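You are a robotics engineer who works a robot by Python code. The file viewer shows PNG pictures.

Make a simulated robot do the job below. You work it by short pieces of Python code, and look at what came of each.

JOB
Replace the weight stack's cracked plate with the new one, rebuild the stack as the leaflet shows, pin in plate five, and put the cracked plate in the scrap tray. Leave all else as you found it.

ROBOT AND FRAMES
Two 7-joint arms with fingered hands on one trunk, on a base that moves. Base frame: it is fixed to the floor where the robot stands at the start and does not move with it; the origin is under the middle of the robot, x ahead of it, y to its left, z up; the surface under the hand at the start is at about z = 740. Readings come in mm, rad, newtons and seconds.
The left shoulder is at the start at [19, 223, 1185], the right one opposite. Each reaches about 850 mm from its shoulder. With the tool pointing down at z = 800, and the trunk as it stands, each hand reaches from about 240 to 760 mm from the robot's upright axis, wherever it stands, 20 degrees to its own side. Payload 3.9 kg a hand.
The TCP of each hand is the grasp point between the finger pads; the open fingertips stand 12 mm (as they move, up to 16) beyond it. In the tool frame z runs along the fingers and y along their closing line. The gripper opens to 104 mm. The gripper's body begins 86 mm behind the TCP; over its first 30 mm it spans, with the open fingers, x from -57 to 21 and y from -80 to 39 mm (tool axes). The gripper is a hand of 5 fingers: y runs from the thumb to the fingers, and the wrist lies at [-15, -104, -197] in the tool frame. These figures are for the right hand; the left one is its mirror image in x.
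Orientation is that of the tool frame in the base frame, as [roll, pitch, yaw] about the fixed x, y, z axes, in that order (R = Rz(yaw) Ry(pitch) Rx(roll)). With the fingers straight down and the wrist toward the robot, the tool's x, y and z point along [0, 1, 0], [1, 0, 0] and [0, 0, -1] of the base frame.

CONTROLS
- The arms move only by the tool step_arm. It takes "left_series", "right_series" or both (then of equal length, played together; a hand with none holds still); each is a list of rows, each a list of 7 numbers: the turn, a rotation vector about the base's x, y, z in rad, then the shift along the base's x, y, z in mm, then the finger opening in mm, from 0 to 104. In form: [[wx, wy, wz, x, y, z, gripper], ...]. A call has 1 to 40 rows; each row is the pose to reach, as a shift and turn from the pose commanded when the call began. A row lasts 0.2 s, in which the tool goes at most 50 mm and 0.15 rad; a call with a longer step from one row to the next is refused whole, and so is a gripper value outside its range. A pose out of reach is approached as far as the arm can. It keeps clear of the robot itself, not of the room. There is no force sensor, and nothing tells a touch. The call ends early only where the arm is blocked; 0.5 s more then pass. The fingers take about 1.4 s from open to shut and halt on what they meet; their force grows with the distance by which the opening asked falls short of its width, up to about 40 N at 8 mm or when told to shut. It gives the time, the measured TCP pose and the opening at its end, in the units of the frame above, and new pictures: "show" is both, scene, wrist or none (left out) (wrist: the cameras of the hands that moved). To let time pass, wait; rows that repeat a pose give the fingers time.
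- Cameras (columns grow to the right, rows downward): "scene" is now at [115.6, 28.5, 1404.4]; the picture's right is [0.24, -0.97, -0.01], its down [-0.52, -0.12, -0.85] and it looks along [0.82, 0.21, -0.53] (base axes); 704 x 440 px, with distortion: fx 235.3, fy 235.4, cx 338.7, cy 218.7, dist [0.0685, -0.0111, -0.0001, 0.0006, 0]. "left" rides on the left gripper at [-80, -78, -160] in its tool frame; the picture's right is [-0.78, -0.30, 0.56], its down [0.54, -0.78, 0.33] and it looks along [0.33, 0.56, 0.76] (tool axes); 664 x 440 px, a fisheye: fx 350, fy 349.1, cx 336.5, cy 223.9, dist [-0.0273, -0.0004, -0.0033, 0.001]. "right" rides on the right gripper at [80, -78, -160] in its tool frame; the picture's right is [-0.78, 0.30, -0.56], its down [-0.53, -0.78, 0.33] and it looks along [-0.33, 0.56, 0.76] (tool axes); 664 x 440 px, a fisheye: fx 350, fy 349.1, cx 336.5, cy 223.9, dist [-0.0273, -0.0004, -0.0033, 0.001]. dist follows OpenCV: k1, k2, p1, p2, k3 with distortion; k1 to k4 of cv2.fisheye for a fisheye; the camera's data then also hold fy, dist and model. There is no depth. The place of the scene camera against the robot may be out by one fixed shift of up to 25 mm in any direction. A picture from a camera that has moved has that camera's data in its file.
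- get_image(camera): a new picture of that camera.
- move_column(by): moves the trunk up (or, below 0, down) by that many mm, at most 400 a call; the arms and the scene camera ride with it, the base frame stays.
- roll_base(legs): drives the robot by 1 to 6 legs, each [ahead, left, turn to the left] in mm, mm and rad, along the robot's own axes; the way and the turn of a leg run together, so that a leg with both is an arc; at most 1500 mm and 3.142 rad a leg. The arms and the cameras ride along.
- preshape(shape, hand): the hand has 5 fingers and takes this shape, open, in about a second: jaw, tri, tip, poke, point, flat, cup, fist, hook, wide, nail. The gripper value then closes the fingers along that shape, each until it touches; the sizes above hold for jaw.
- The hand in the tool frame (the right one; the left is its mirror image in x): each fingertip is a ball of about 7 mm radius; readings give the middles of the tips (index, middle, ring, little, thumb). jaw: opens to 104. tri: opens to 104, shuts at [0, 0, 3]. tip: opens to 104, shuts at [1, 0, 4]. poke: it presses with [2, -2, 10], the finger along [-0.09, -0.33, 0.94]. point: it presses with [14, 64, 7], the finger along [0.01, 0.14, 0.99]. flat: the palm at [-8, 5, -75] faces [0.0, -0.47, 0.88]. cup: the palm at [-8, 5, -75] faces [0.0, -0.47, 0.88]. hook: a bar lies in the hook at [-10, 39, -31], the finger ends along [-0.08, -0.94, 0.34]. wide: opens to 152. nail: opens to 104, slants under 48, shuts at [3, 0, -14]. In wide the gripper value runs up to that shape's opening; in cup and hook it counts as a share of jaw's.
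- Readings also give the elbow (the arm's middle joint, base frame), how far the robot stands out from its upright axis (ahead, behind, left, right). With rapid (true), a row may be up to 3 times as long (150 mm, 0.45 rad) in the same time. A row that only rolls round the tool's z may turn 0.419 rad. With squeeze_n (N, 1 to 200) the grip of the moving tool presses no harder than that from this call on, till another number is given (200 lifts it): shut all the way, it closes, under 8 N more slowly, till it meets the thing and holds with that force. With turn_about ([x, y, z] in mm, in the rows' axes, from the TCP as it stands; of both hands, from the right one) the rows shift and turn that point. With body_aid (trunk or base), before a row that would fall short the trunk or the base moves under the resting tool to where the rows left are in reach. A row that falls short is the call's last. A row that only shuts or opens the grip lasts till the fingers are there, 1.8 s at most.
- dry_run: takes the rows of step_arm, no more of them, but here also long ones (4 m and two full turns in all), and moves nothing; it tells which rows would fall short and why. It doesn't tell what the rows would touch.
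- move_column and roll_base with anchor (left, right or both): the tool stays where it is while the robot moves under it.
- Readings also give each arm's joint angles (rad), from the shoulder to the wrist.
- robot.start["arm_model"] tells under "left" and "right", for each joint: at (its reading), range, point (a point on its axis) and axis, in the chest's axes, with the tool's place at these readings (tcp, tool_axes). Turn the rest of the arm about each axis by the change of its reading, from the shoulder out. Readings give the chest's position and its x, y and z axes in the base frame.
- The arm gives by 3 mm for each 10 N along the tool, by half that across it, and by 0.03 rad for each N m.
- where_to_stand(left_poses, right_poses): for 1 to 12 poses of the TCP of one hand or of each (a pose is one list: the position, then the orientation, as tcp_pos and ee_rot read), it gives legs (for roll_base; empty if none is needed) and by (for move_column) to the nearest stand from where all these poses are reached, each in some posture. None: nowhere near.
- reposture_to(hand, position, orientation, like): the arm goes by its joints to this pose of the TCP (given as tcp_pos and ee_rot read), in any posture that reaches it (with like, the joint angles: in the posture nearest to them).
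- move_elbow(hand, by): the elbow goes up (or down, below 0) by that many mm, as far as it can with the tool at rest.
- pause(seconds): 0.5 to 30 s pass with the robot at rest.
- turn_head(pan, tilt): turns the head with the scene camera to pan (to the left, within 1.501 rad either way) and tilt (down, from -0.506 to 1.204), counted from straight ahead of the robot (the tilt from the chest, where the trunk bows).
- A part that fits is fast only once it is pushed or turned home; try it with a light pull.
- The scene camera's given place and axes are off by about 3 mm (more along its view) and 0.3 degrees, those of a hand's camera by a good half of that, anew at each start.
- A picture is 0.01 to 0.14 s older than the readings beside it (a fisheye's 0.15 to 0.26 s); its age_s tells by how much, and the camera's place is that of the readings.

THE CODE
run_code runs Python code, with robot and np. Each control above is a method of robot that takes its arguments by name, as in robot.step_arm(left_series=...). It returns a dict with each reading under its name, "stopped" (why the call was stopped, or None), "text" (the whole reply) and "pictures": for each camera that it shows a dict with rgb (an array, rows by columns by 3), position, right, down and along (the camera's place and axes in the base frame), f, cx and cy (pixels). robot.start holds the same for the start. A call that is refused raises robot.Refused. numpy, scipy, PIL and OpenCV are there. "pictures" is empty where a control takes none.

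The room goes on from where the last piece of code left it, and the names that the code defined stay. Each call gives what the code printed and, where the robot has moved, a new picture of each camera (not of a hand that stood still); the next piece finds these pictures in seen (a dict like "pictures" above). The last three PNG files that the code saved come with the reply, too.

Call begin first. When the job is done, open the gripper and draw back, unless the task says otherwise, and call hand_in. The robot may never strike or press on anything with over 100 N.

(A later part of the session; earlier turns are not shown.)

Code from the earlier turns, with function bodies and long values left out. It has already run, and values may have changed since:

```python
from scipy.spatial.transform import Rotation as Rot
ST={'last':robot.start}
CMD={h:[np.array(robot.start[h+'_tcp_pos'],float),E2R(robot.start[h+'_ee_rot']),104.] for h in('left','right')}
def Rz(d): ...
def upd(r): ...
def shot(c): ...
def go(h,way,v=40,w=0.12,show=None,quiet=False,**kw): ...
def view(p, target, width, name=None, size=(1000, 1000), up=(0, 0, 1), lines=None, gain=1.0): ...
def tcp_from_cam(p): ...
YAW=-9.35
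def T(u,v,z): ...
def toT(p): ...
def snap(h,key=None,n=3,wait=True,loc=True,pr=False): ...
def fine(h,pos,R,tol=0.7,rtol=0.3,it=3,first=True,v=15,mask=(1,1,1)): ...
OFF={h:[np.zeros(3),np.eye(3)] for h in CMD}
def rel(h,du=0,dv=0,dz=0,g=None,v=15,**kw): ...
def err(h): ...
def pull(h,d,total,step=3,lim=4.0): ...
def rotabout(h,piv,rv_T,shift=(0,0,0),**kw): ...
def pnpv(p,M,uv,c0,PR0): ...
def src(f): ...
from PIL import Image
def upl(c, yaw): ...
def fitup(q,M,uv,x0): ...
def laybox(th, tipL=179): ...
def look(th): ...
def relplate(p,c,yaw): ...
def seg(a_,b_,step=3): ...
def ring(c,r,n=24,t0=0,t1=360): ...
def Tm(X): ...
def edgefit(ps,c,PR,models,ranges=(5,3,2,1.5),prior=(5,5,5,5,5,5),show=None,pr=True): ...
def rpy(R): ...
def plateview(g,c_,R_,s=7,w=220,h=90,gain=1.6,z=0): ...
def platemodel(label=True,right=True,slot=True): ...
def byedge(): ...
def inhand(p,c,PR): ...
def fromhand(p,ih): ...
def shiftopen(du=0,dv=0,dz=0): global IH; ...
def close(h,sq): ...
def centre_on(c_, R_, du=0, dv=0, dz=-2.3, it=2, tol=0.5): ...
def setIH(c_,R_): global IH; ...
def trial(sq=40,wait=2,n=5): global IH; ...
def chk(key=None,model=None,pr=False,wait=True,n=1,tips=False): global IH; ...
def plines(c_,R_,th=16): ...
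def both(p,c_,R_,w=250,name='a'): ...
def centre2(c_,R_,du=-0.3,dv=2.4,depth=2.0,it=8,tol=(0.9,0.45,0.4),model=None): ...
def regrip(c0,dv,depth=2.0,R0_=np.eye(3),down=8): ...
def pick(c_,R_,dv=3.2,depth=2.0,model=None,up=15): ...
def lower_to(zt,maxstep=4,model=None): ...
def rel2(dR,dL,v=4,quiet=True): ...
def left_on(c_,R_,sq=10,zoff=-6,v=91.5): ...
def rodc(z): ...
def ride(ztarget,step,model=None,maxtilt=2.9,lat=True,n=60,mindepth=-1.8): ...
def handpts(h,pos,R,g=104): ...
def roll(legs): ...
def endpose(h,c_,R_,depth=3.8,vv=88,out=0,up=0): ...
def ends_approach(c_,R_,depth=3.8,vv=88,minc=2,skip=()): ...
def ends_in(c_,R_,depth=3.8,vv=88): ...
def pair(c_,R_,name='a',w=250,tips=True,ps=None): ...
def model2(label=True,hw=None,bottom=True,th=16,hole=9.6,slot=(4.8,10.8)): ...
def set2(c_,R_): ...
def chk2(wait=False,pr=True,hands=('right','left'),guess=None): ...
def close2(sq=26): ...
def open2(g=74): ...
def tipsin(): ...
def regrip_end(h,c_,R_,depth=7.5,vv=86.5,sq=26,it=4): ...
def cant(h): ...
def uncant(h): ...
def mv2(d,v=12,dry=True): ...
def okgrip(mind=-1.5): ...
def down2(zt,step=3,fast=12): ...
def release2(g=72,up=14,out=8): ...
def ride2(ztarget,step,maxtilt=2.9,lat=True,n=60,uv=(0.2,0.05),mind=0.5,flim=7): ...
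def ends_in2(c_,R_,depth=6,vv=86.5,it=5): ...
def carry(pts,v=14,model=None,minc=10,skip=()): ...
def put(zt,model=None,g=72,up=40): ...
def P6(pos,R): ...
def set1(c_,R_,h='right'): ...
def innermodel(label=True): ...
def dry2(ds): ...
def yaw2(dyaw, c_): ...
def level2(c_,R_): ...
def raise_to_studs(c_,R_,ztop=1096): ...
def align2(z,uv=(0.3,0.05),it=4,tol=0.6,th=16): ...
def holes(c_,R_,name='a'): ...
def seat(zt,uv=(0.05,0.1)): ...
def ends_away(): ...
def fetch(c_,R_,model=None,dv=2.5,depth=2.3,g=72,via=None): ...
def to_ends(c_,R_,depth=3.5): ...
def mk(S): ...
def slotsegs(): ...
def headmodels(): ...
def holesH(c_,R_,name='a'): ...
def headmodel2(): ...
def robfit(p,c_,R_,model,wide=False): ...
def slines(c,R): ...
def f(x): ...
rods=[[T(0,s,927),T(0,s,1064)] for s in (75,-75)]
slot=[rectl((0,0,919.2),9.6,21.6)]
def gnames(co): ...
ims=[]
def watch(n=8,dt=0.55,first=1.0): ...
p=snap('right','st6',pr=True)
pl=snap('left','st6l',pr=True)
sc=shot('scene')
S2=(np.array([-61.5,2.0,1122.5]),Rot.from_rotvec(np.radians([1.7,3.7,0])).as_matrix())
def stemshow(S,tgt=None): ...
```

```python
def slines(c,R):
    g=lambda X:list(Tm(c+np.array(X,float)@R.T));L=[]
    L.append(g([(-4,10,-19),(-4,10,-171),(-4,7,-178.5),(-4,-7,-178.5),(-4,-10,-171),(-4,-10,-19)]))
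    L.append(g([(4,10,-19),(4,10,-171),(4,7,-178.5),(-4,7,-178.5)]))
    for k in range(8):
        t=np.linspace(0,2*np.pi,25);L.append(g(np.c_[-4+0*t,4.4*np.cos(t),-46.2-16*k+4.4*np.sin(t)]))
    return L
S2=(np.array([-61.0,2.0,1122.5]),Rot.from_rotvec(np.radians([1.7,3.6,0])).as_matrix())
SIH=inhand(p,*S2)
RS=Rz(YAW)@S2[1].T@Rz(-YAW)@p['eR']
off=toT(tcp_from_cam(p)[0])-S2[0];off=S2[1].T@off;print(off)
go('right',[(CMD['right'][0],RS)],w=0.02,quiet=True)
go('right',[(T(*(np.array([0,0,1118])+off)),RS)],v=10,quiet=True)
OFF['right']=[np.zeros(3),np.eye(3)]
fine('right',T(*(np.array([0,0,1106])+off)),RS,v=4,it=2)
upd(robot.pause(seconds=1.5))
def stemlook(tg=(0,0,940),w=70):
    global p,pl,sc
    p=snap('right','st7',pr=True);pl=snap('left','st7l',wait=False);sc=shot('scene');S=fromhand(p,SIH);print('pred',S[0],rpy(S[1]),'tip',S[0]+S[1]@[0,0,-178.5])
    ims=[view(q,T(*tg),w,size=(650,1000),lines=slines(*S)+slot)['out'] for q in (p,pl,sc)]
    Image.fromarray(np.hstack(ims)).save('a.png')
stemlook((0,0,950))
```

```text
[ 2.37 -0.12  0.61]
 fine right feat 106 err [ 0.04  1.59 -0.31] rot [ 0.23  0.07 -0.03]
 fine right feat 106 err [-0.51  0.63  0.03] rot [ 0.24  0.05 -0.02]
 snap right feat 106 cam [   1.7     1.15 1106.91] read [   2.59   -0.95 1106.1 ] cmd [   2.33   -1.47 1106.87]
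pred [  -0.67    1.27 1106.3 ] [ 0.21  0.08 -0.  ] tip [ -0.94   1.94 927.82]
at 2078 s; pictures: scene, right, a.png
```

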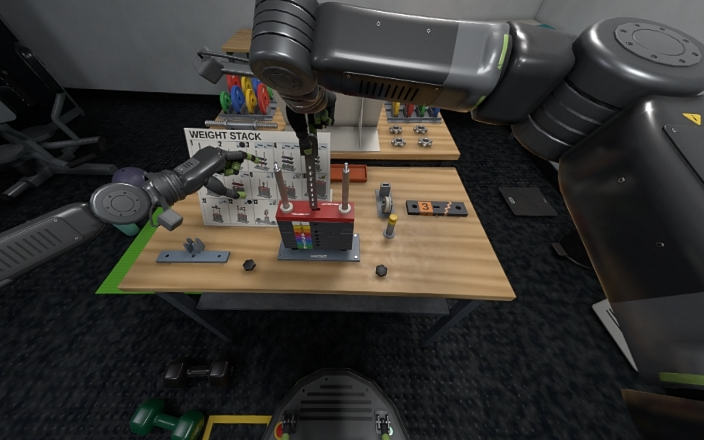

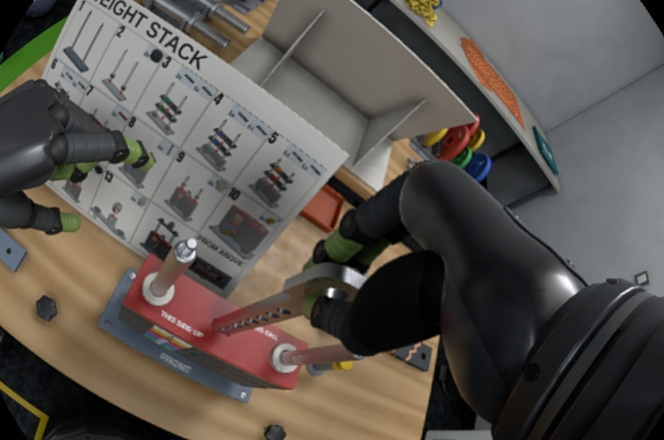

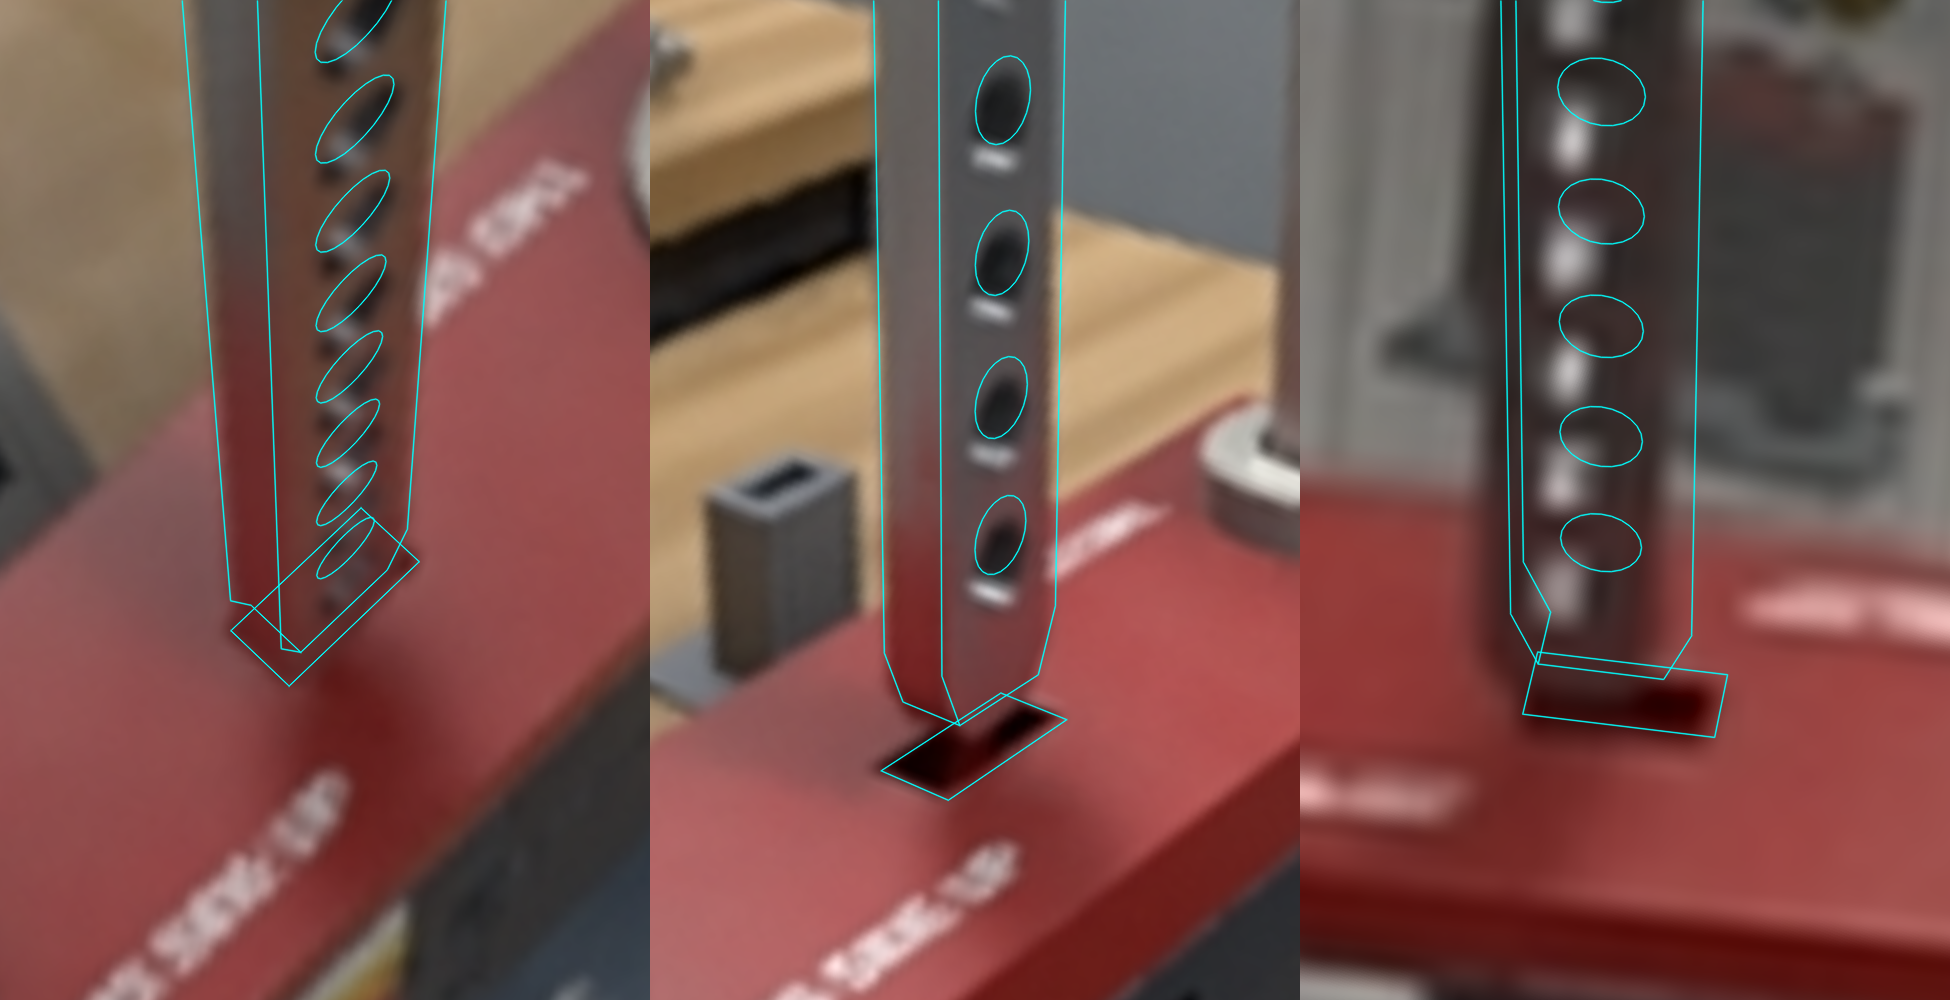

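```python
S=fromhand(p,SIH);Rc=Rot.from_rotvec(np.radians([0.45,0.38,0])).as_matrix()
SIH=inhand(p,S[0]+[0,0,-1],Rc@S[1])
def stemto(z,uv=(0.1,0.2),it=3,tol=0.4):
    for i in range(it):
        q=snap('right',n=1);S=fromhand(q,SIH);tip=S[0]+S[1]@[0,0,-178.5];e=np.array([uv[0],uv[1],z])-tip;print('tip',tip,rpy(S[1]))
        if np.abs(e[:2]).max()<tol and abs(e[2])<1.2: break
        rel('right',*(e*[0.85,0.85,0.8]),v=1.5,quiet=True)
stemto(923,it=4)
upd(robot.pause(seconds=1));stemlook((0,0,935),50)
```

```text
tip [ -2.13   3.33 926.87] [ 0.66  0.47 -0.  ]
tip [  0.14  -0.42 924.02] [ 0.47  0.49 -0.07]
tip [  0.72   0.92 922.82] [ 0.49  0.48 -0.05]
tip [  1.08  -0.35 923.06] [ 0.5   0.48 -0.04]
 snap right feat 105 cam [   3.94   -1.91 1104.01] read [   4.78   -2.51 1104.9 ] cmd [   2.83   -3.75 1103.06]
pred [   1.57   -1.79 1102.41] [ 0.53  0.51 -0.01] tip [ -0.04  -0.15 923.96]
at 2084 s; pictures: scene, right, a.png
```

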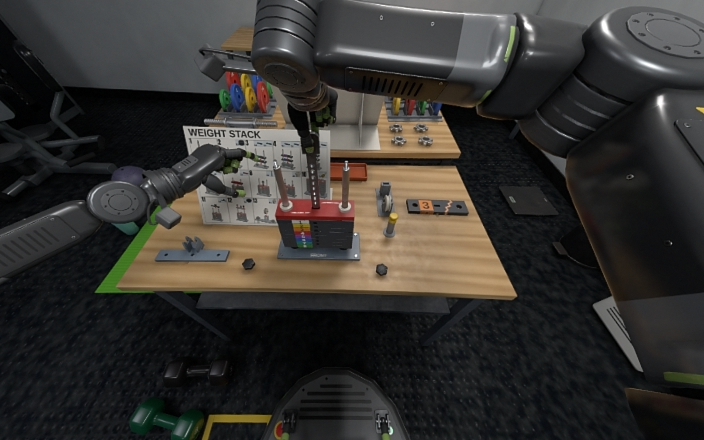

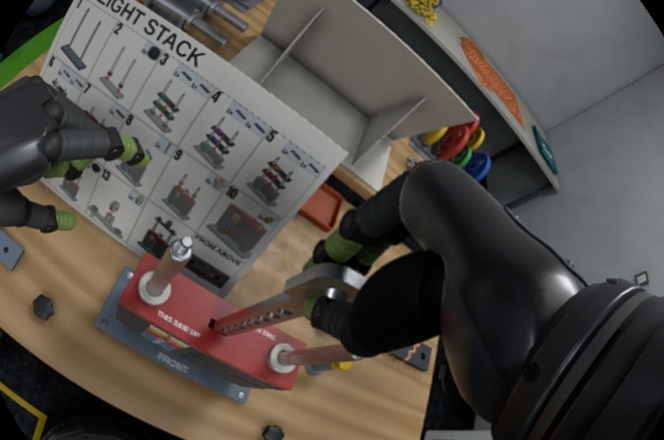

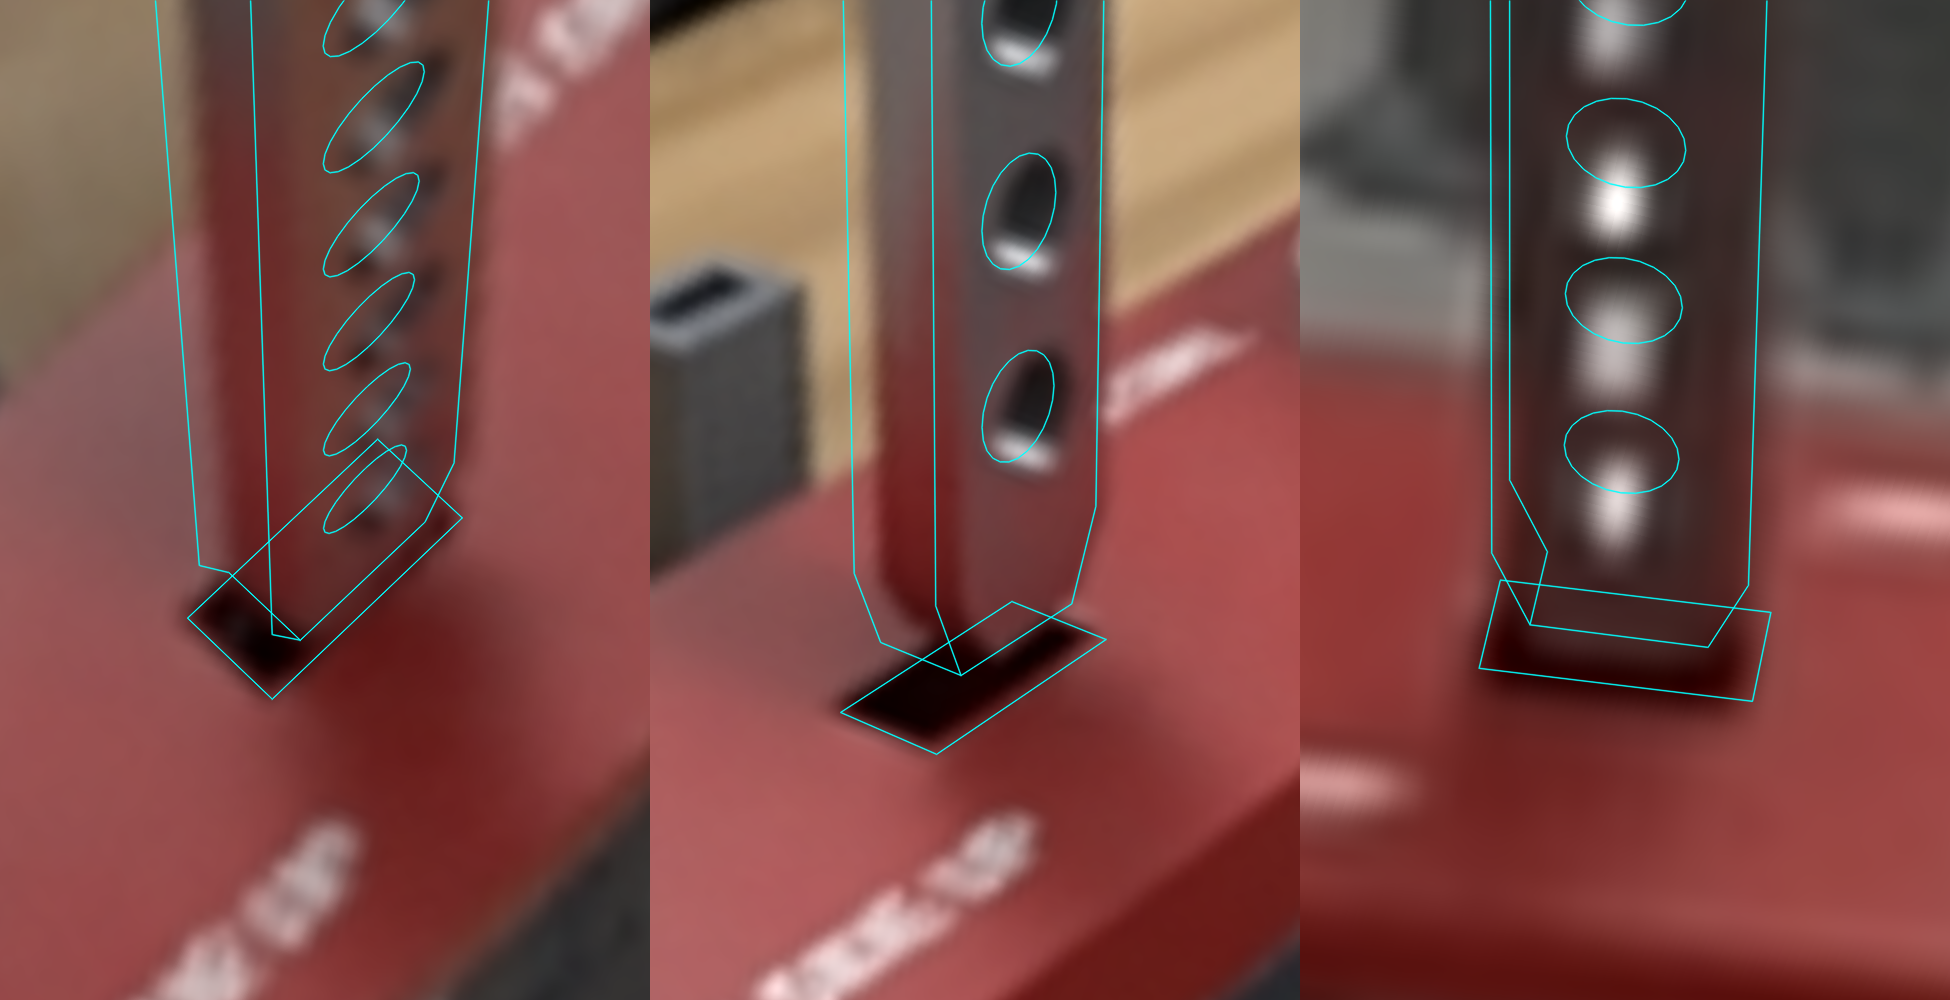

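```python
rel('right',0.5,1.2,-2.5,v=1.2,quiet=True)
upd(robot.pause(seconds=1));stemlook((0,0,935),50);import shutil;shutil.copy('a.png','b.png')
```

```text
snap right feat 105 cam [   3.45   -1.35 1101.32] read [   5.12   -3.37 1099.7 ] cmd [   3.33   -2.55 1100.56]
pred [   1.08   -1.23 1099.72] [ 0.52  0.49 -0.02] tip [ -0.47   0.38 921.27]
at 2087 s; pictures: scene, a.png, b.png
```

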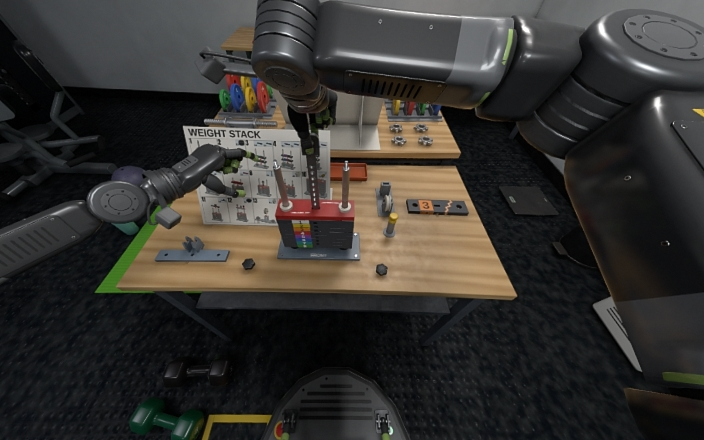

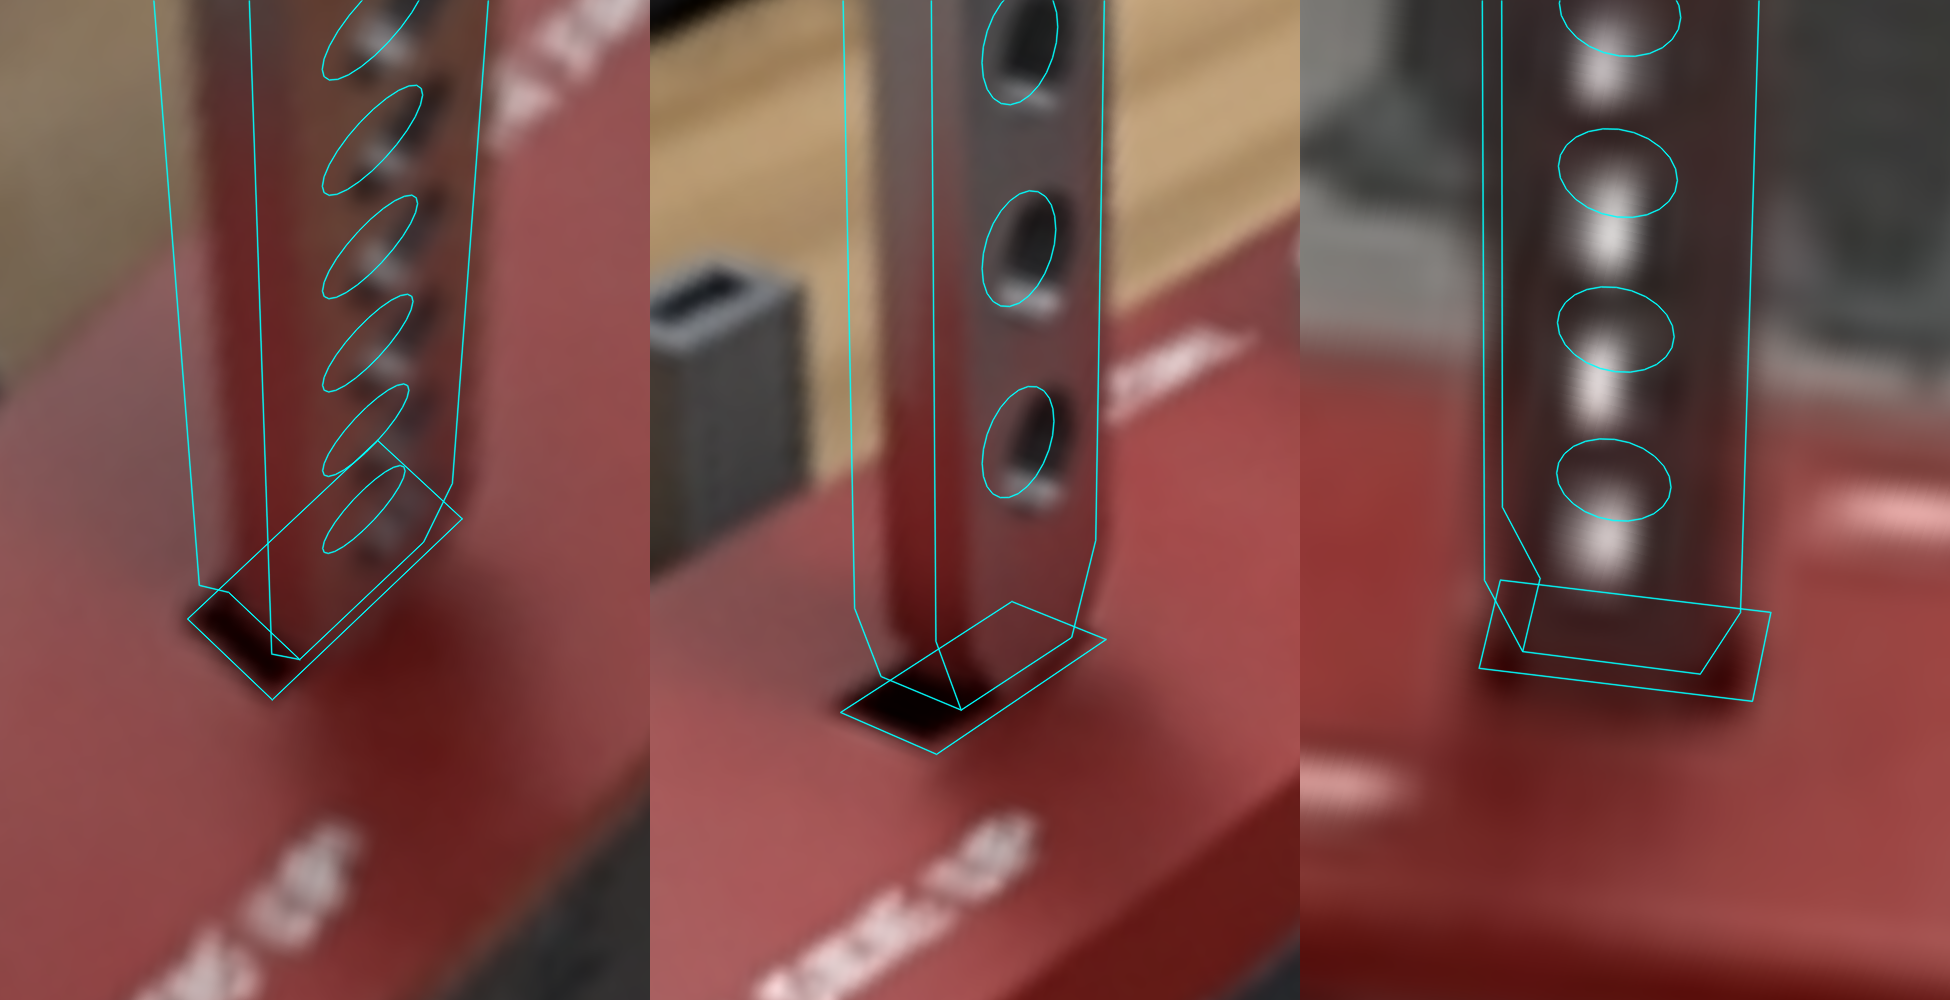

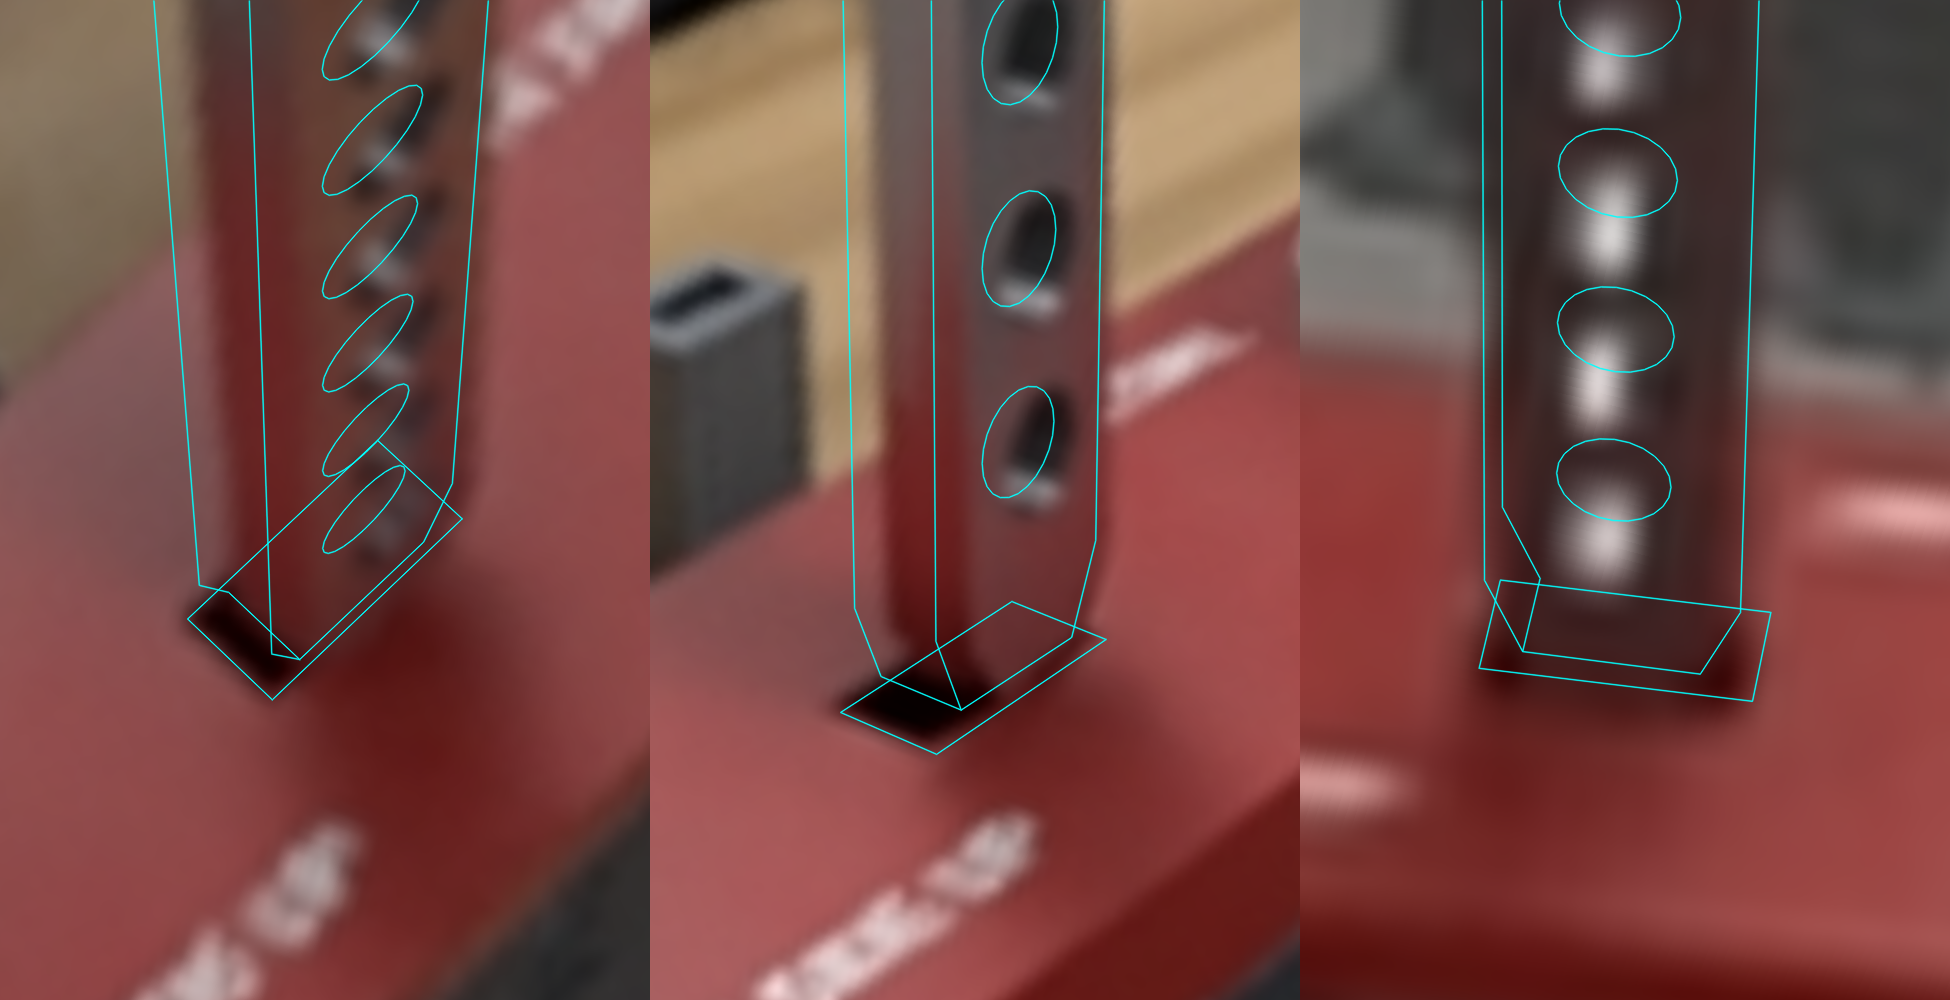

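```python
S=fromhand(p,SIH);Rc=Rot.from_rotvec(np.radians([-0.5,0.27,2.8])).as_matrix()
SIH=inhand(p,S[0],Rc@S[1])
S=fromhand(p,SIH);print(S[0]+S[1]@[0,0,-178.5])
rotabout('right',S[0],[0,0,-2.8],shift=(1.0,0.9,0),v=1,w=0.012,quiet=True)
upd(robot.pause(seconds=1));stemlook((0,0,935),50)
```

```text
[ -1.37  -1.29 921.3 ]
 snap right feat 105 cam [   5.28    0.07 1101.88] read [   6.42   -1.43 1100.5 ] cmd [   4.26   -1.75 1100.56]
pred [   2.92    0.29 1100.28] [-0.22  0.99  0.  ] tip [ -0.22  -0.42 921.86]
at 2090 s; pictures: scene, a.png
```

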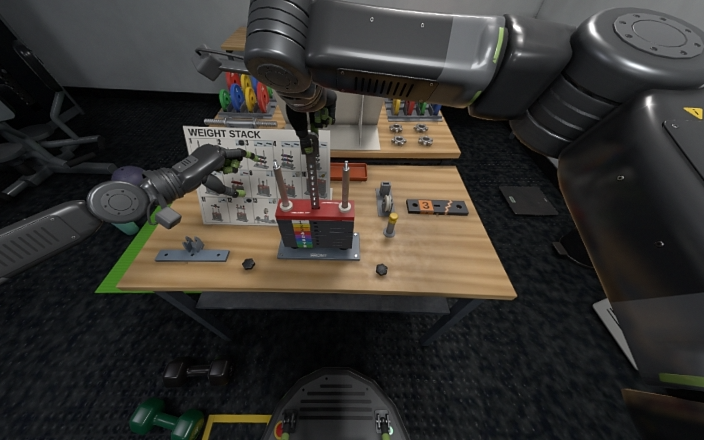

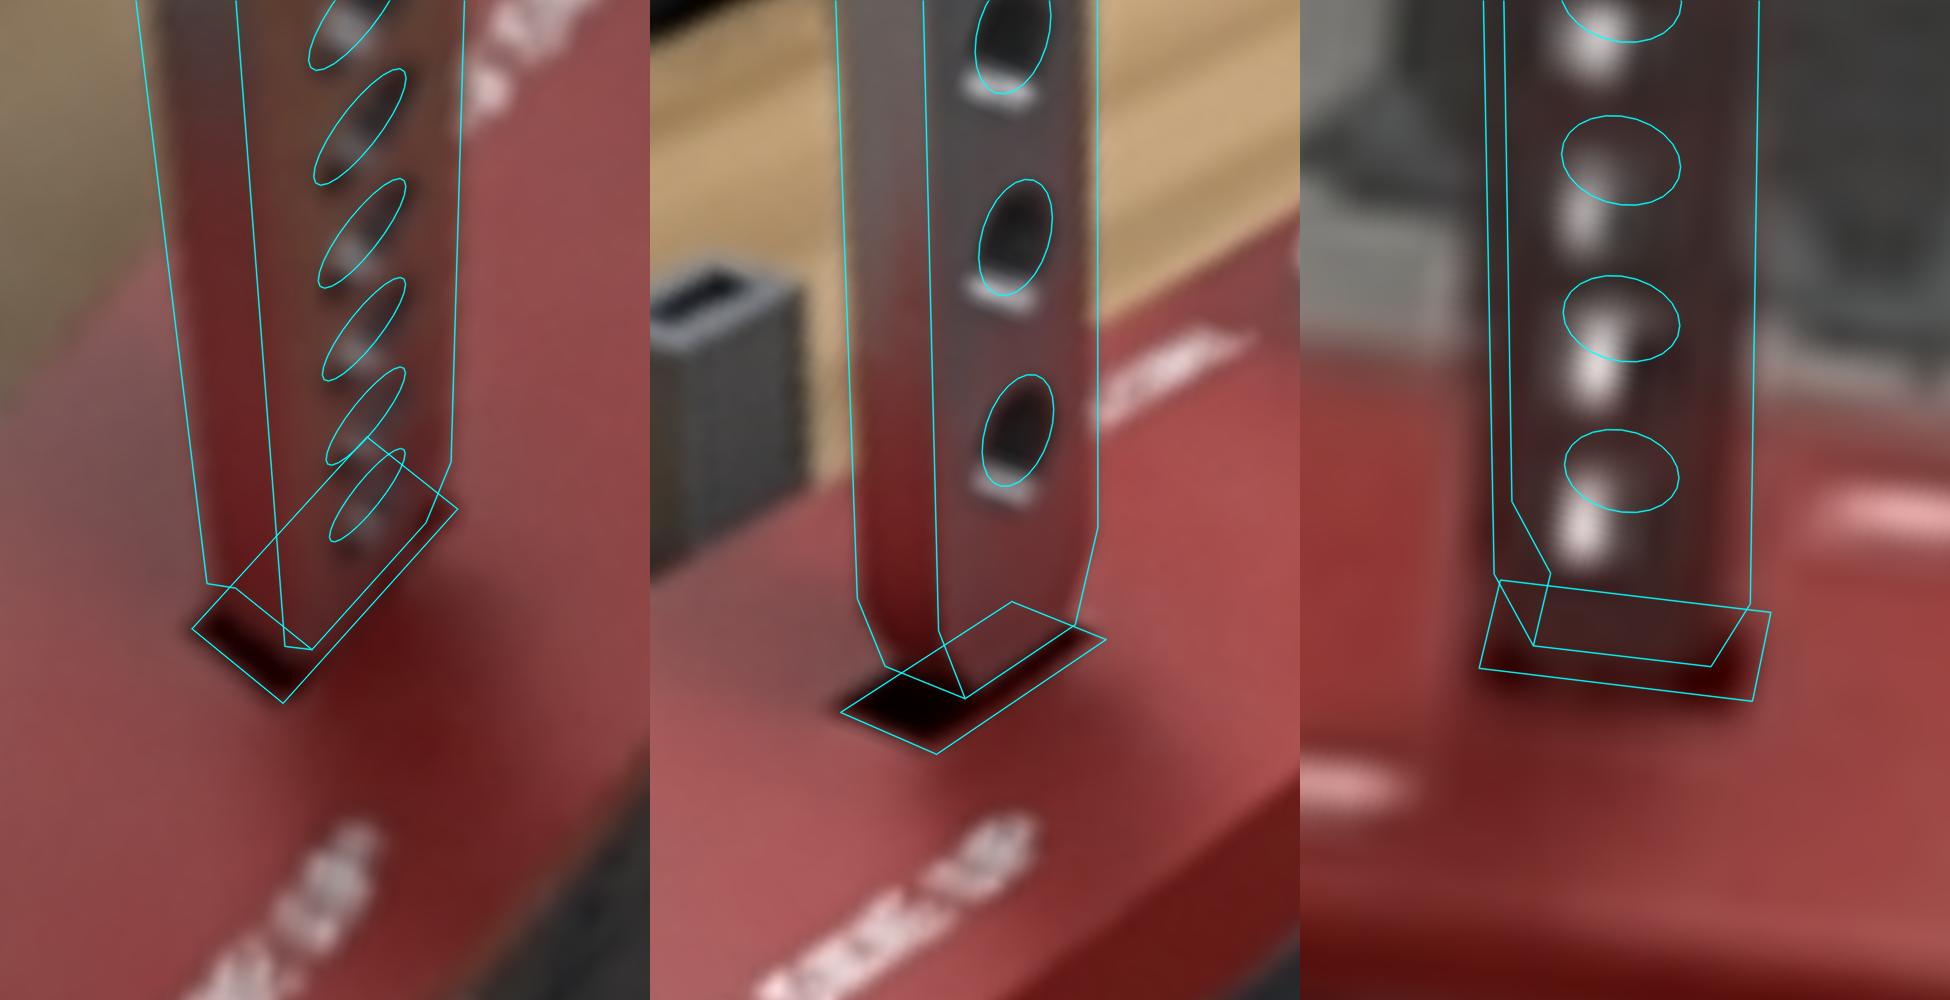

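```python
ST['e0right']=err('right')
pull('right',(0,0,-1),8,step=4,lim=3)
upd(robot.pause(seconds=0.5));stemlook((0,0,935),50)
```

```text
[[-1.8, 0.1, 1.2], [-1.6, 0.2, 0.7]]
 snap right feat 100 cam [   4.25    0.61 1093.83] read [   4.75   -1.1  1093.4 ] cmd [   4.26   -1.75 1092.56]
pred [   1.88    0.84 1092.23] [-0.22  0.99  0.01] tip [ -1.27   0.14 913.82]
at 2092 s; pictures: scene, right, a.png
```

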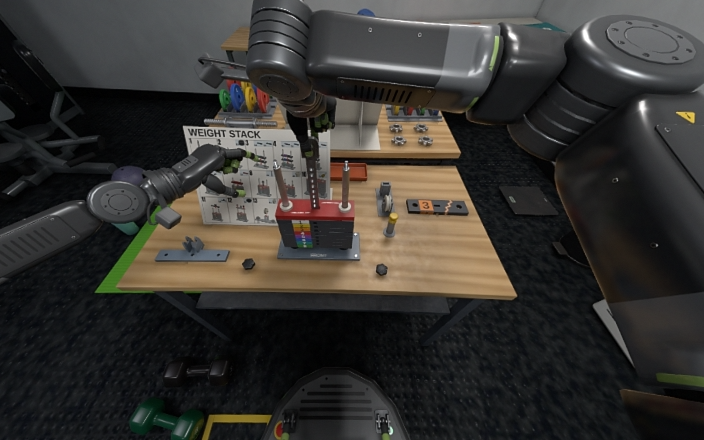

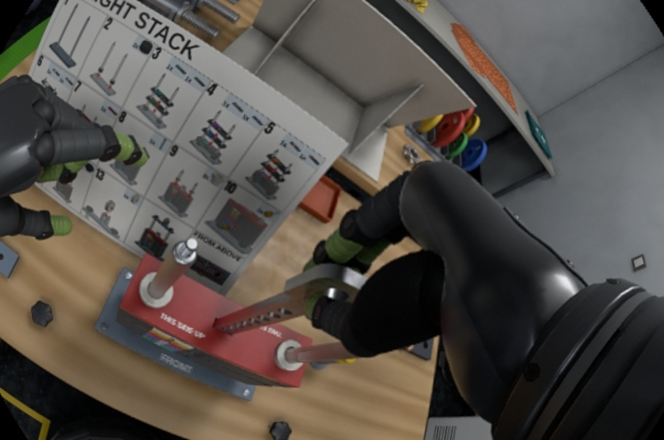

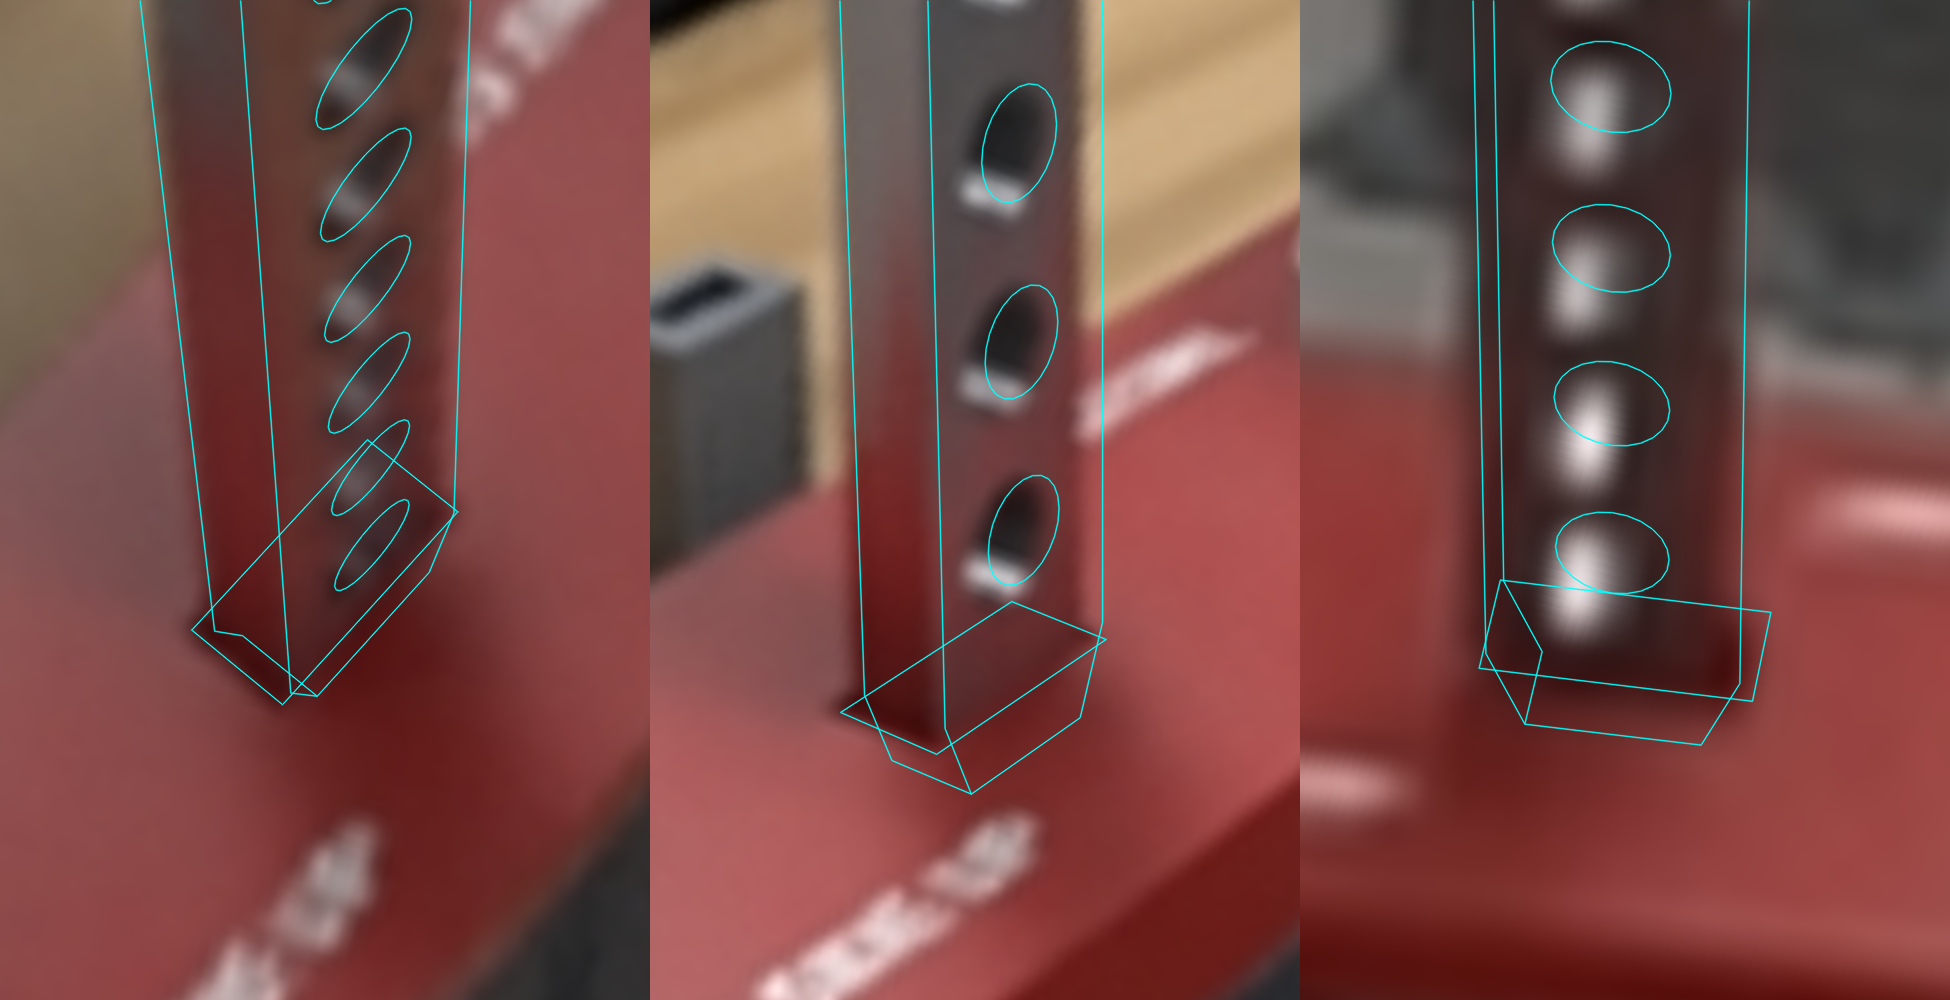

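```python
def feed(zt,step=6,n=40,uv=(0.0,0.2)):
    for i in range(n):
        q=snap('right',n=1,wait=False);S=fromhand(q,SIH);e=err('right')[0];tz=q['tips'][[0,1,4],2]
        print(S[0].round(1),'e',e.round(1),'tips',tz,q['tips'][4,1],'w',ST['last']['right_grip_width'],'f',q['nf'])
        if e[2]>4 or tz.mean()<1.5: print('BLOCK');return False
        if S[0][2]-zt<1.0: return True
        d=np.array(uv)-S[0][:2];d=np.where(np.abs(d)>0.5,np.clip(0.7*d,-1.2,1.2),0)
        rel('right',d[0],d[1],-min(step,S[0][2]-zt),v=max(2,step/3),quiet=True)
feed(1060,5)
stemlook((0,0,950),70)
```

```text
[   1.9    0.9 1092.2] e [0.5 0.7 0.8] tips [3.5 3.8 3. ] -11.3 w 2.4 f 100
[   1.1   -0.1 1088.9] e [ 0.4 -0.1  0.8] tips [3.5 3.8 3.2] -13.3 w 2.4 f 101
[  -0.    -0.4 1083.8] e [ 0.6 -0.2  2.6] tips [3.5 3.8 3.2] -13.3 w 2.4 f 101
[   0.3    0.  1078.9] e [ 1.7  0.5 -0.5] tips [3.5 3.8 3.2] -13.3 w 2.4 f 101
[   0.3    0.5 1071.6] e [ 2.  -0.  -0.4] tips [3.5 3.8 2.8] -12.5 w 2.4 f 93
[   1.1   -0.1 1067.1] e [ 0.6  1.1 -0.8] tips [3.5 3.8 2.8] -12.5 w 2.4 f 93
[   0.     0.  1062.3] e [ 1.8 -1.3  0.3] tips [3.5 3.8 2.8] -12.5 w 2.4 f 91
[  -0.2   -0.5 1060. ] e [ 1.4 -0.7 -1.5] tips [3.5 3.8 2.8] -12.5 w 2.4 f 91
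 snap right feat 92 cam [   2.12   -0.46 1059.85] read [   2.74   -2.44 1058.8 ] cmd [   1.55   -1.76 1060.25]
pred [  -0.24   -0.23 1058.26] [-0.21  0.99  0.03] tip [ -3.37  -0.89 879.85]
at 2099 s; pictures: scene, right, a.png
```

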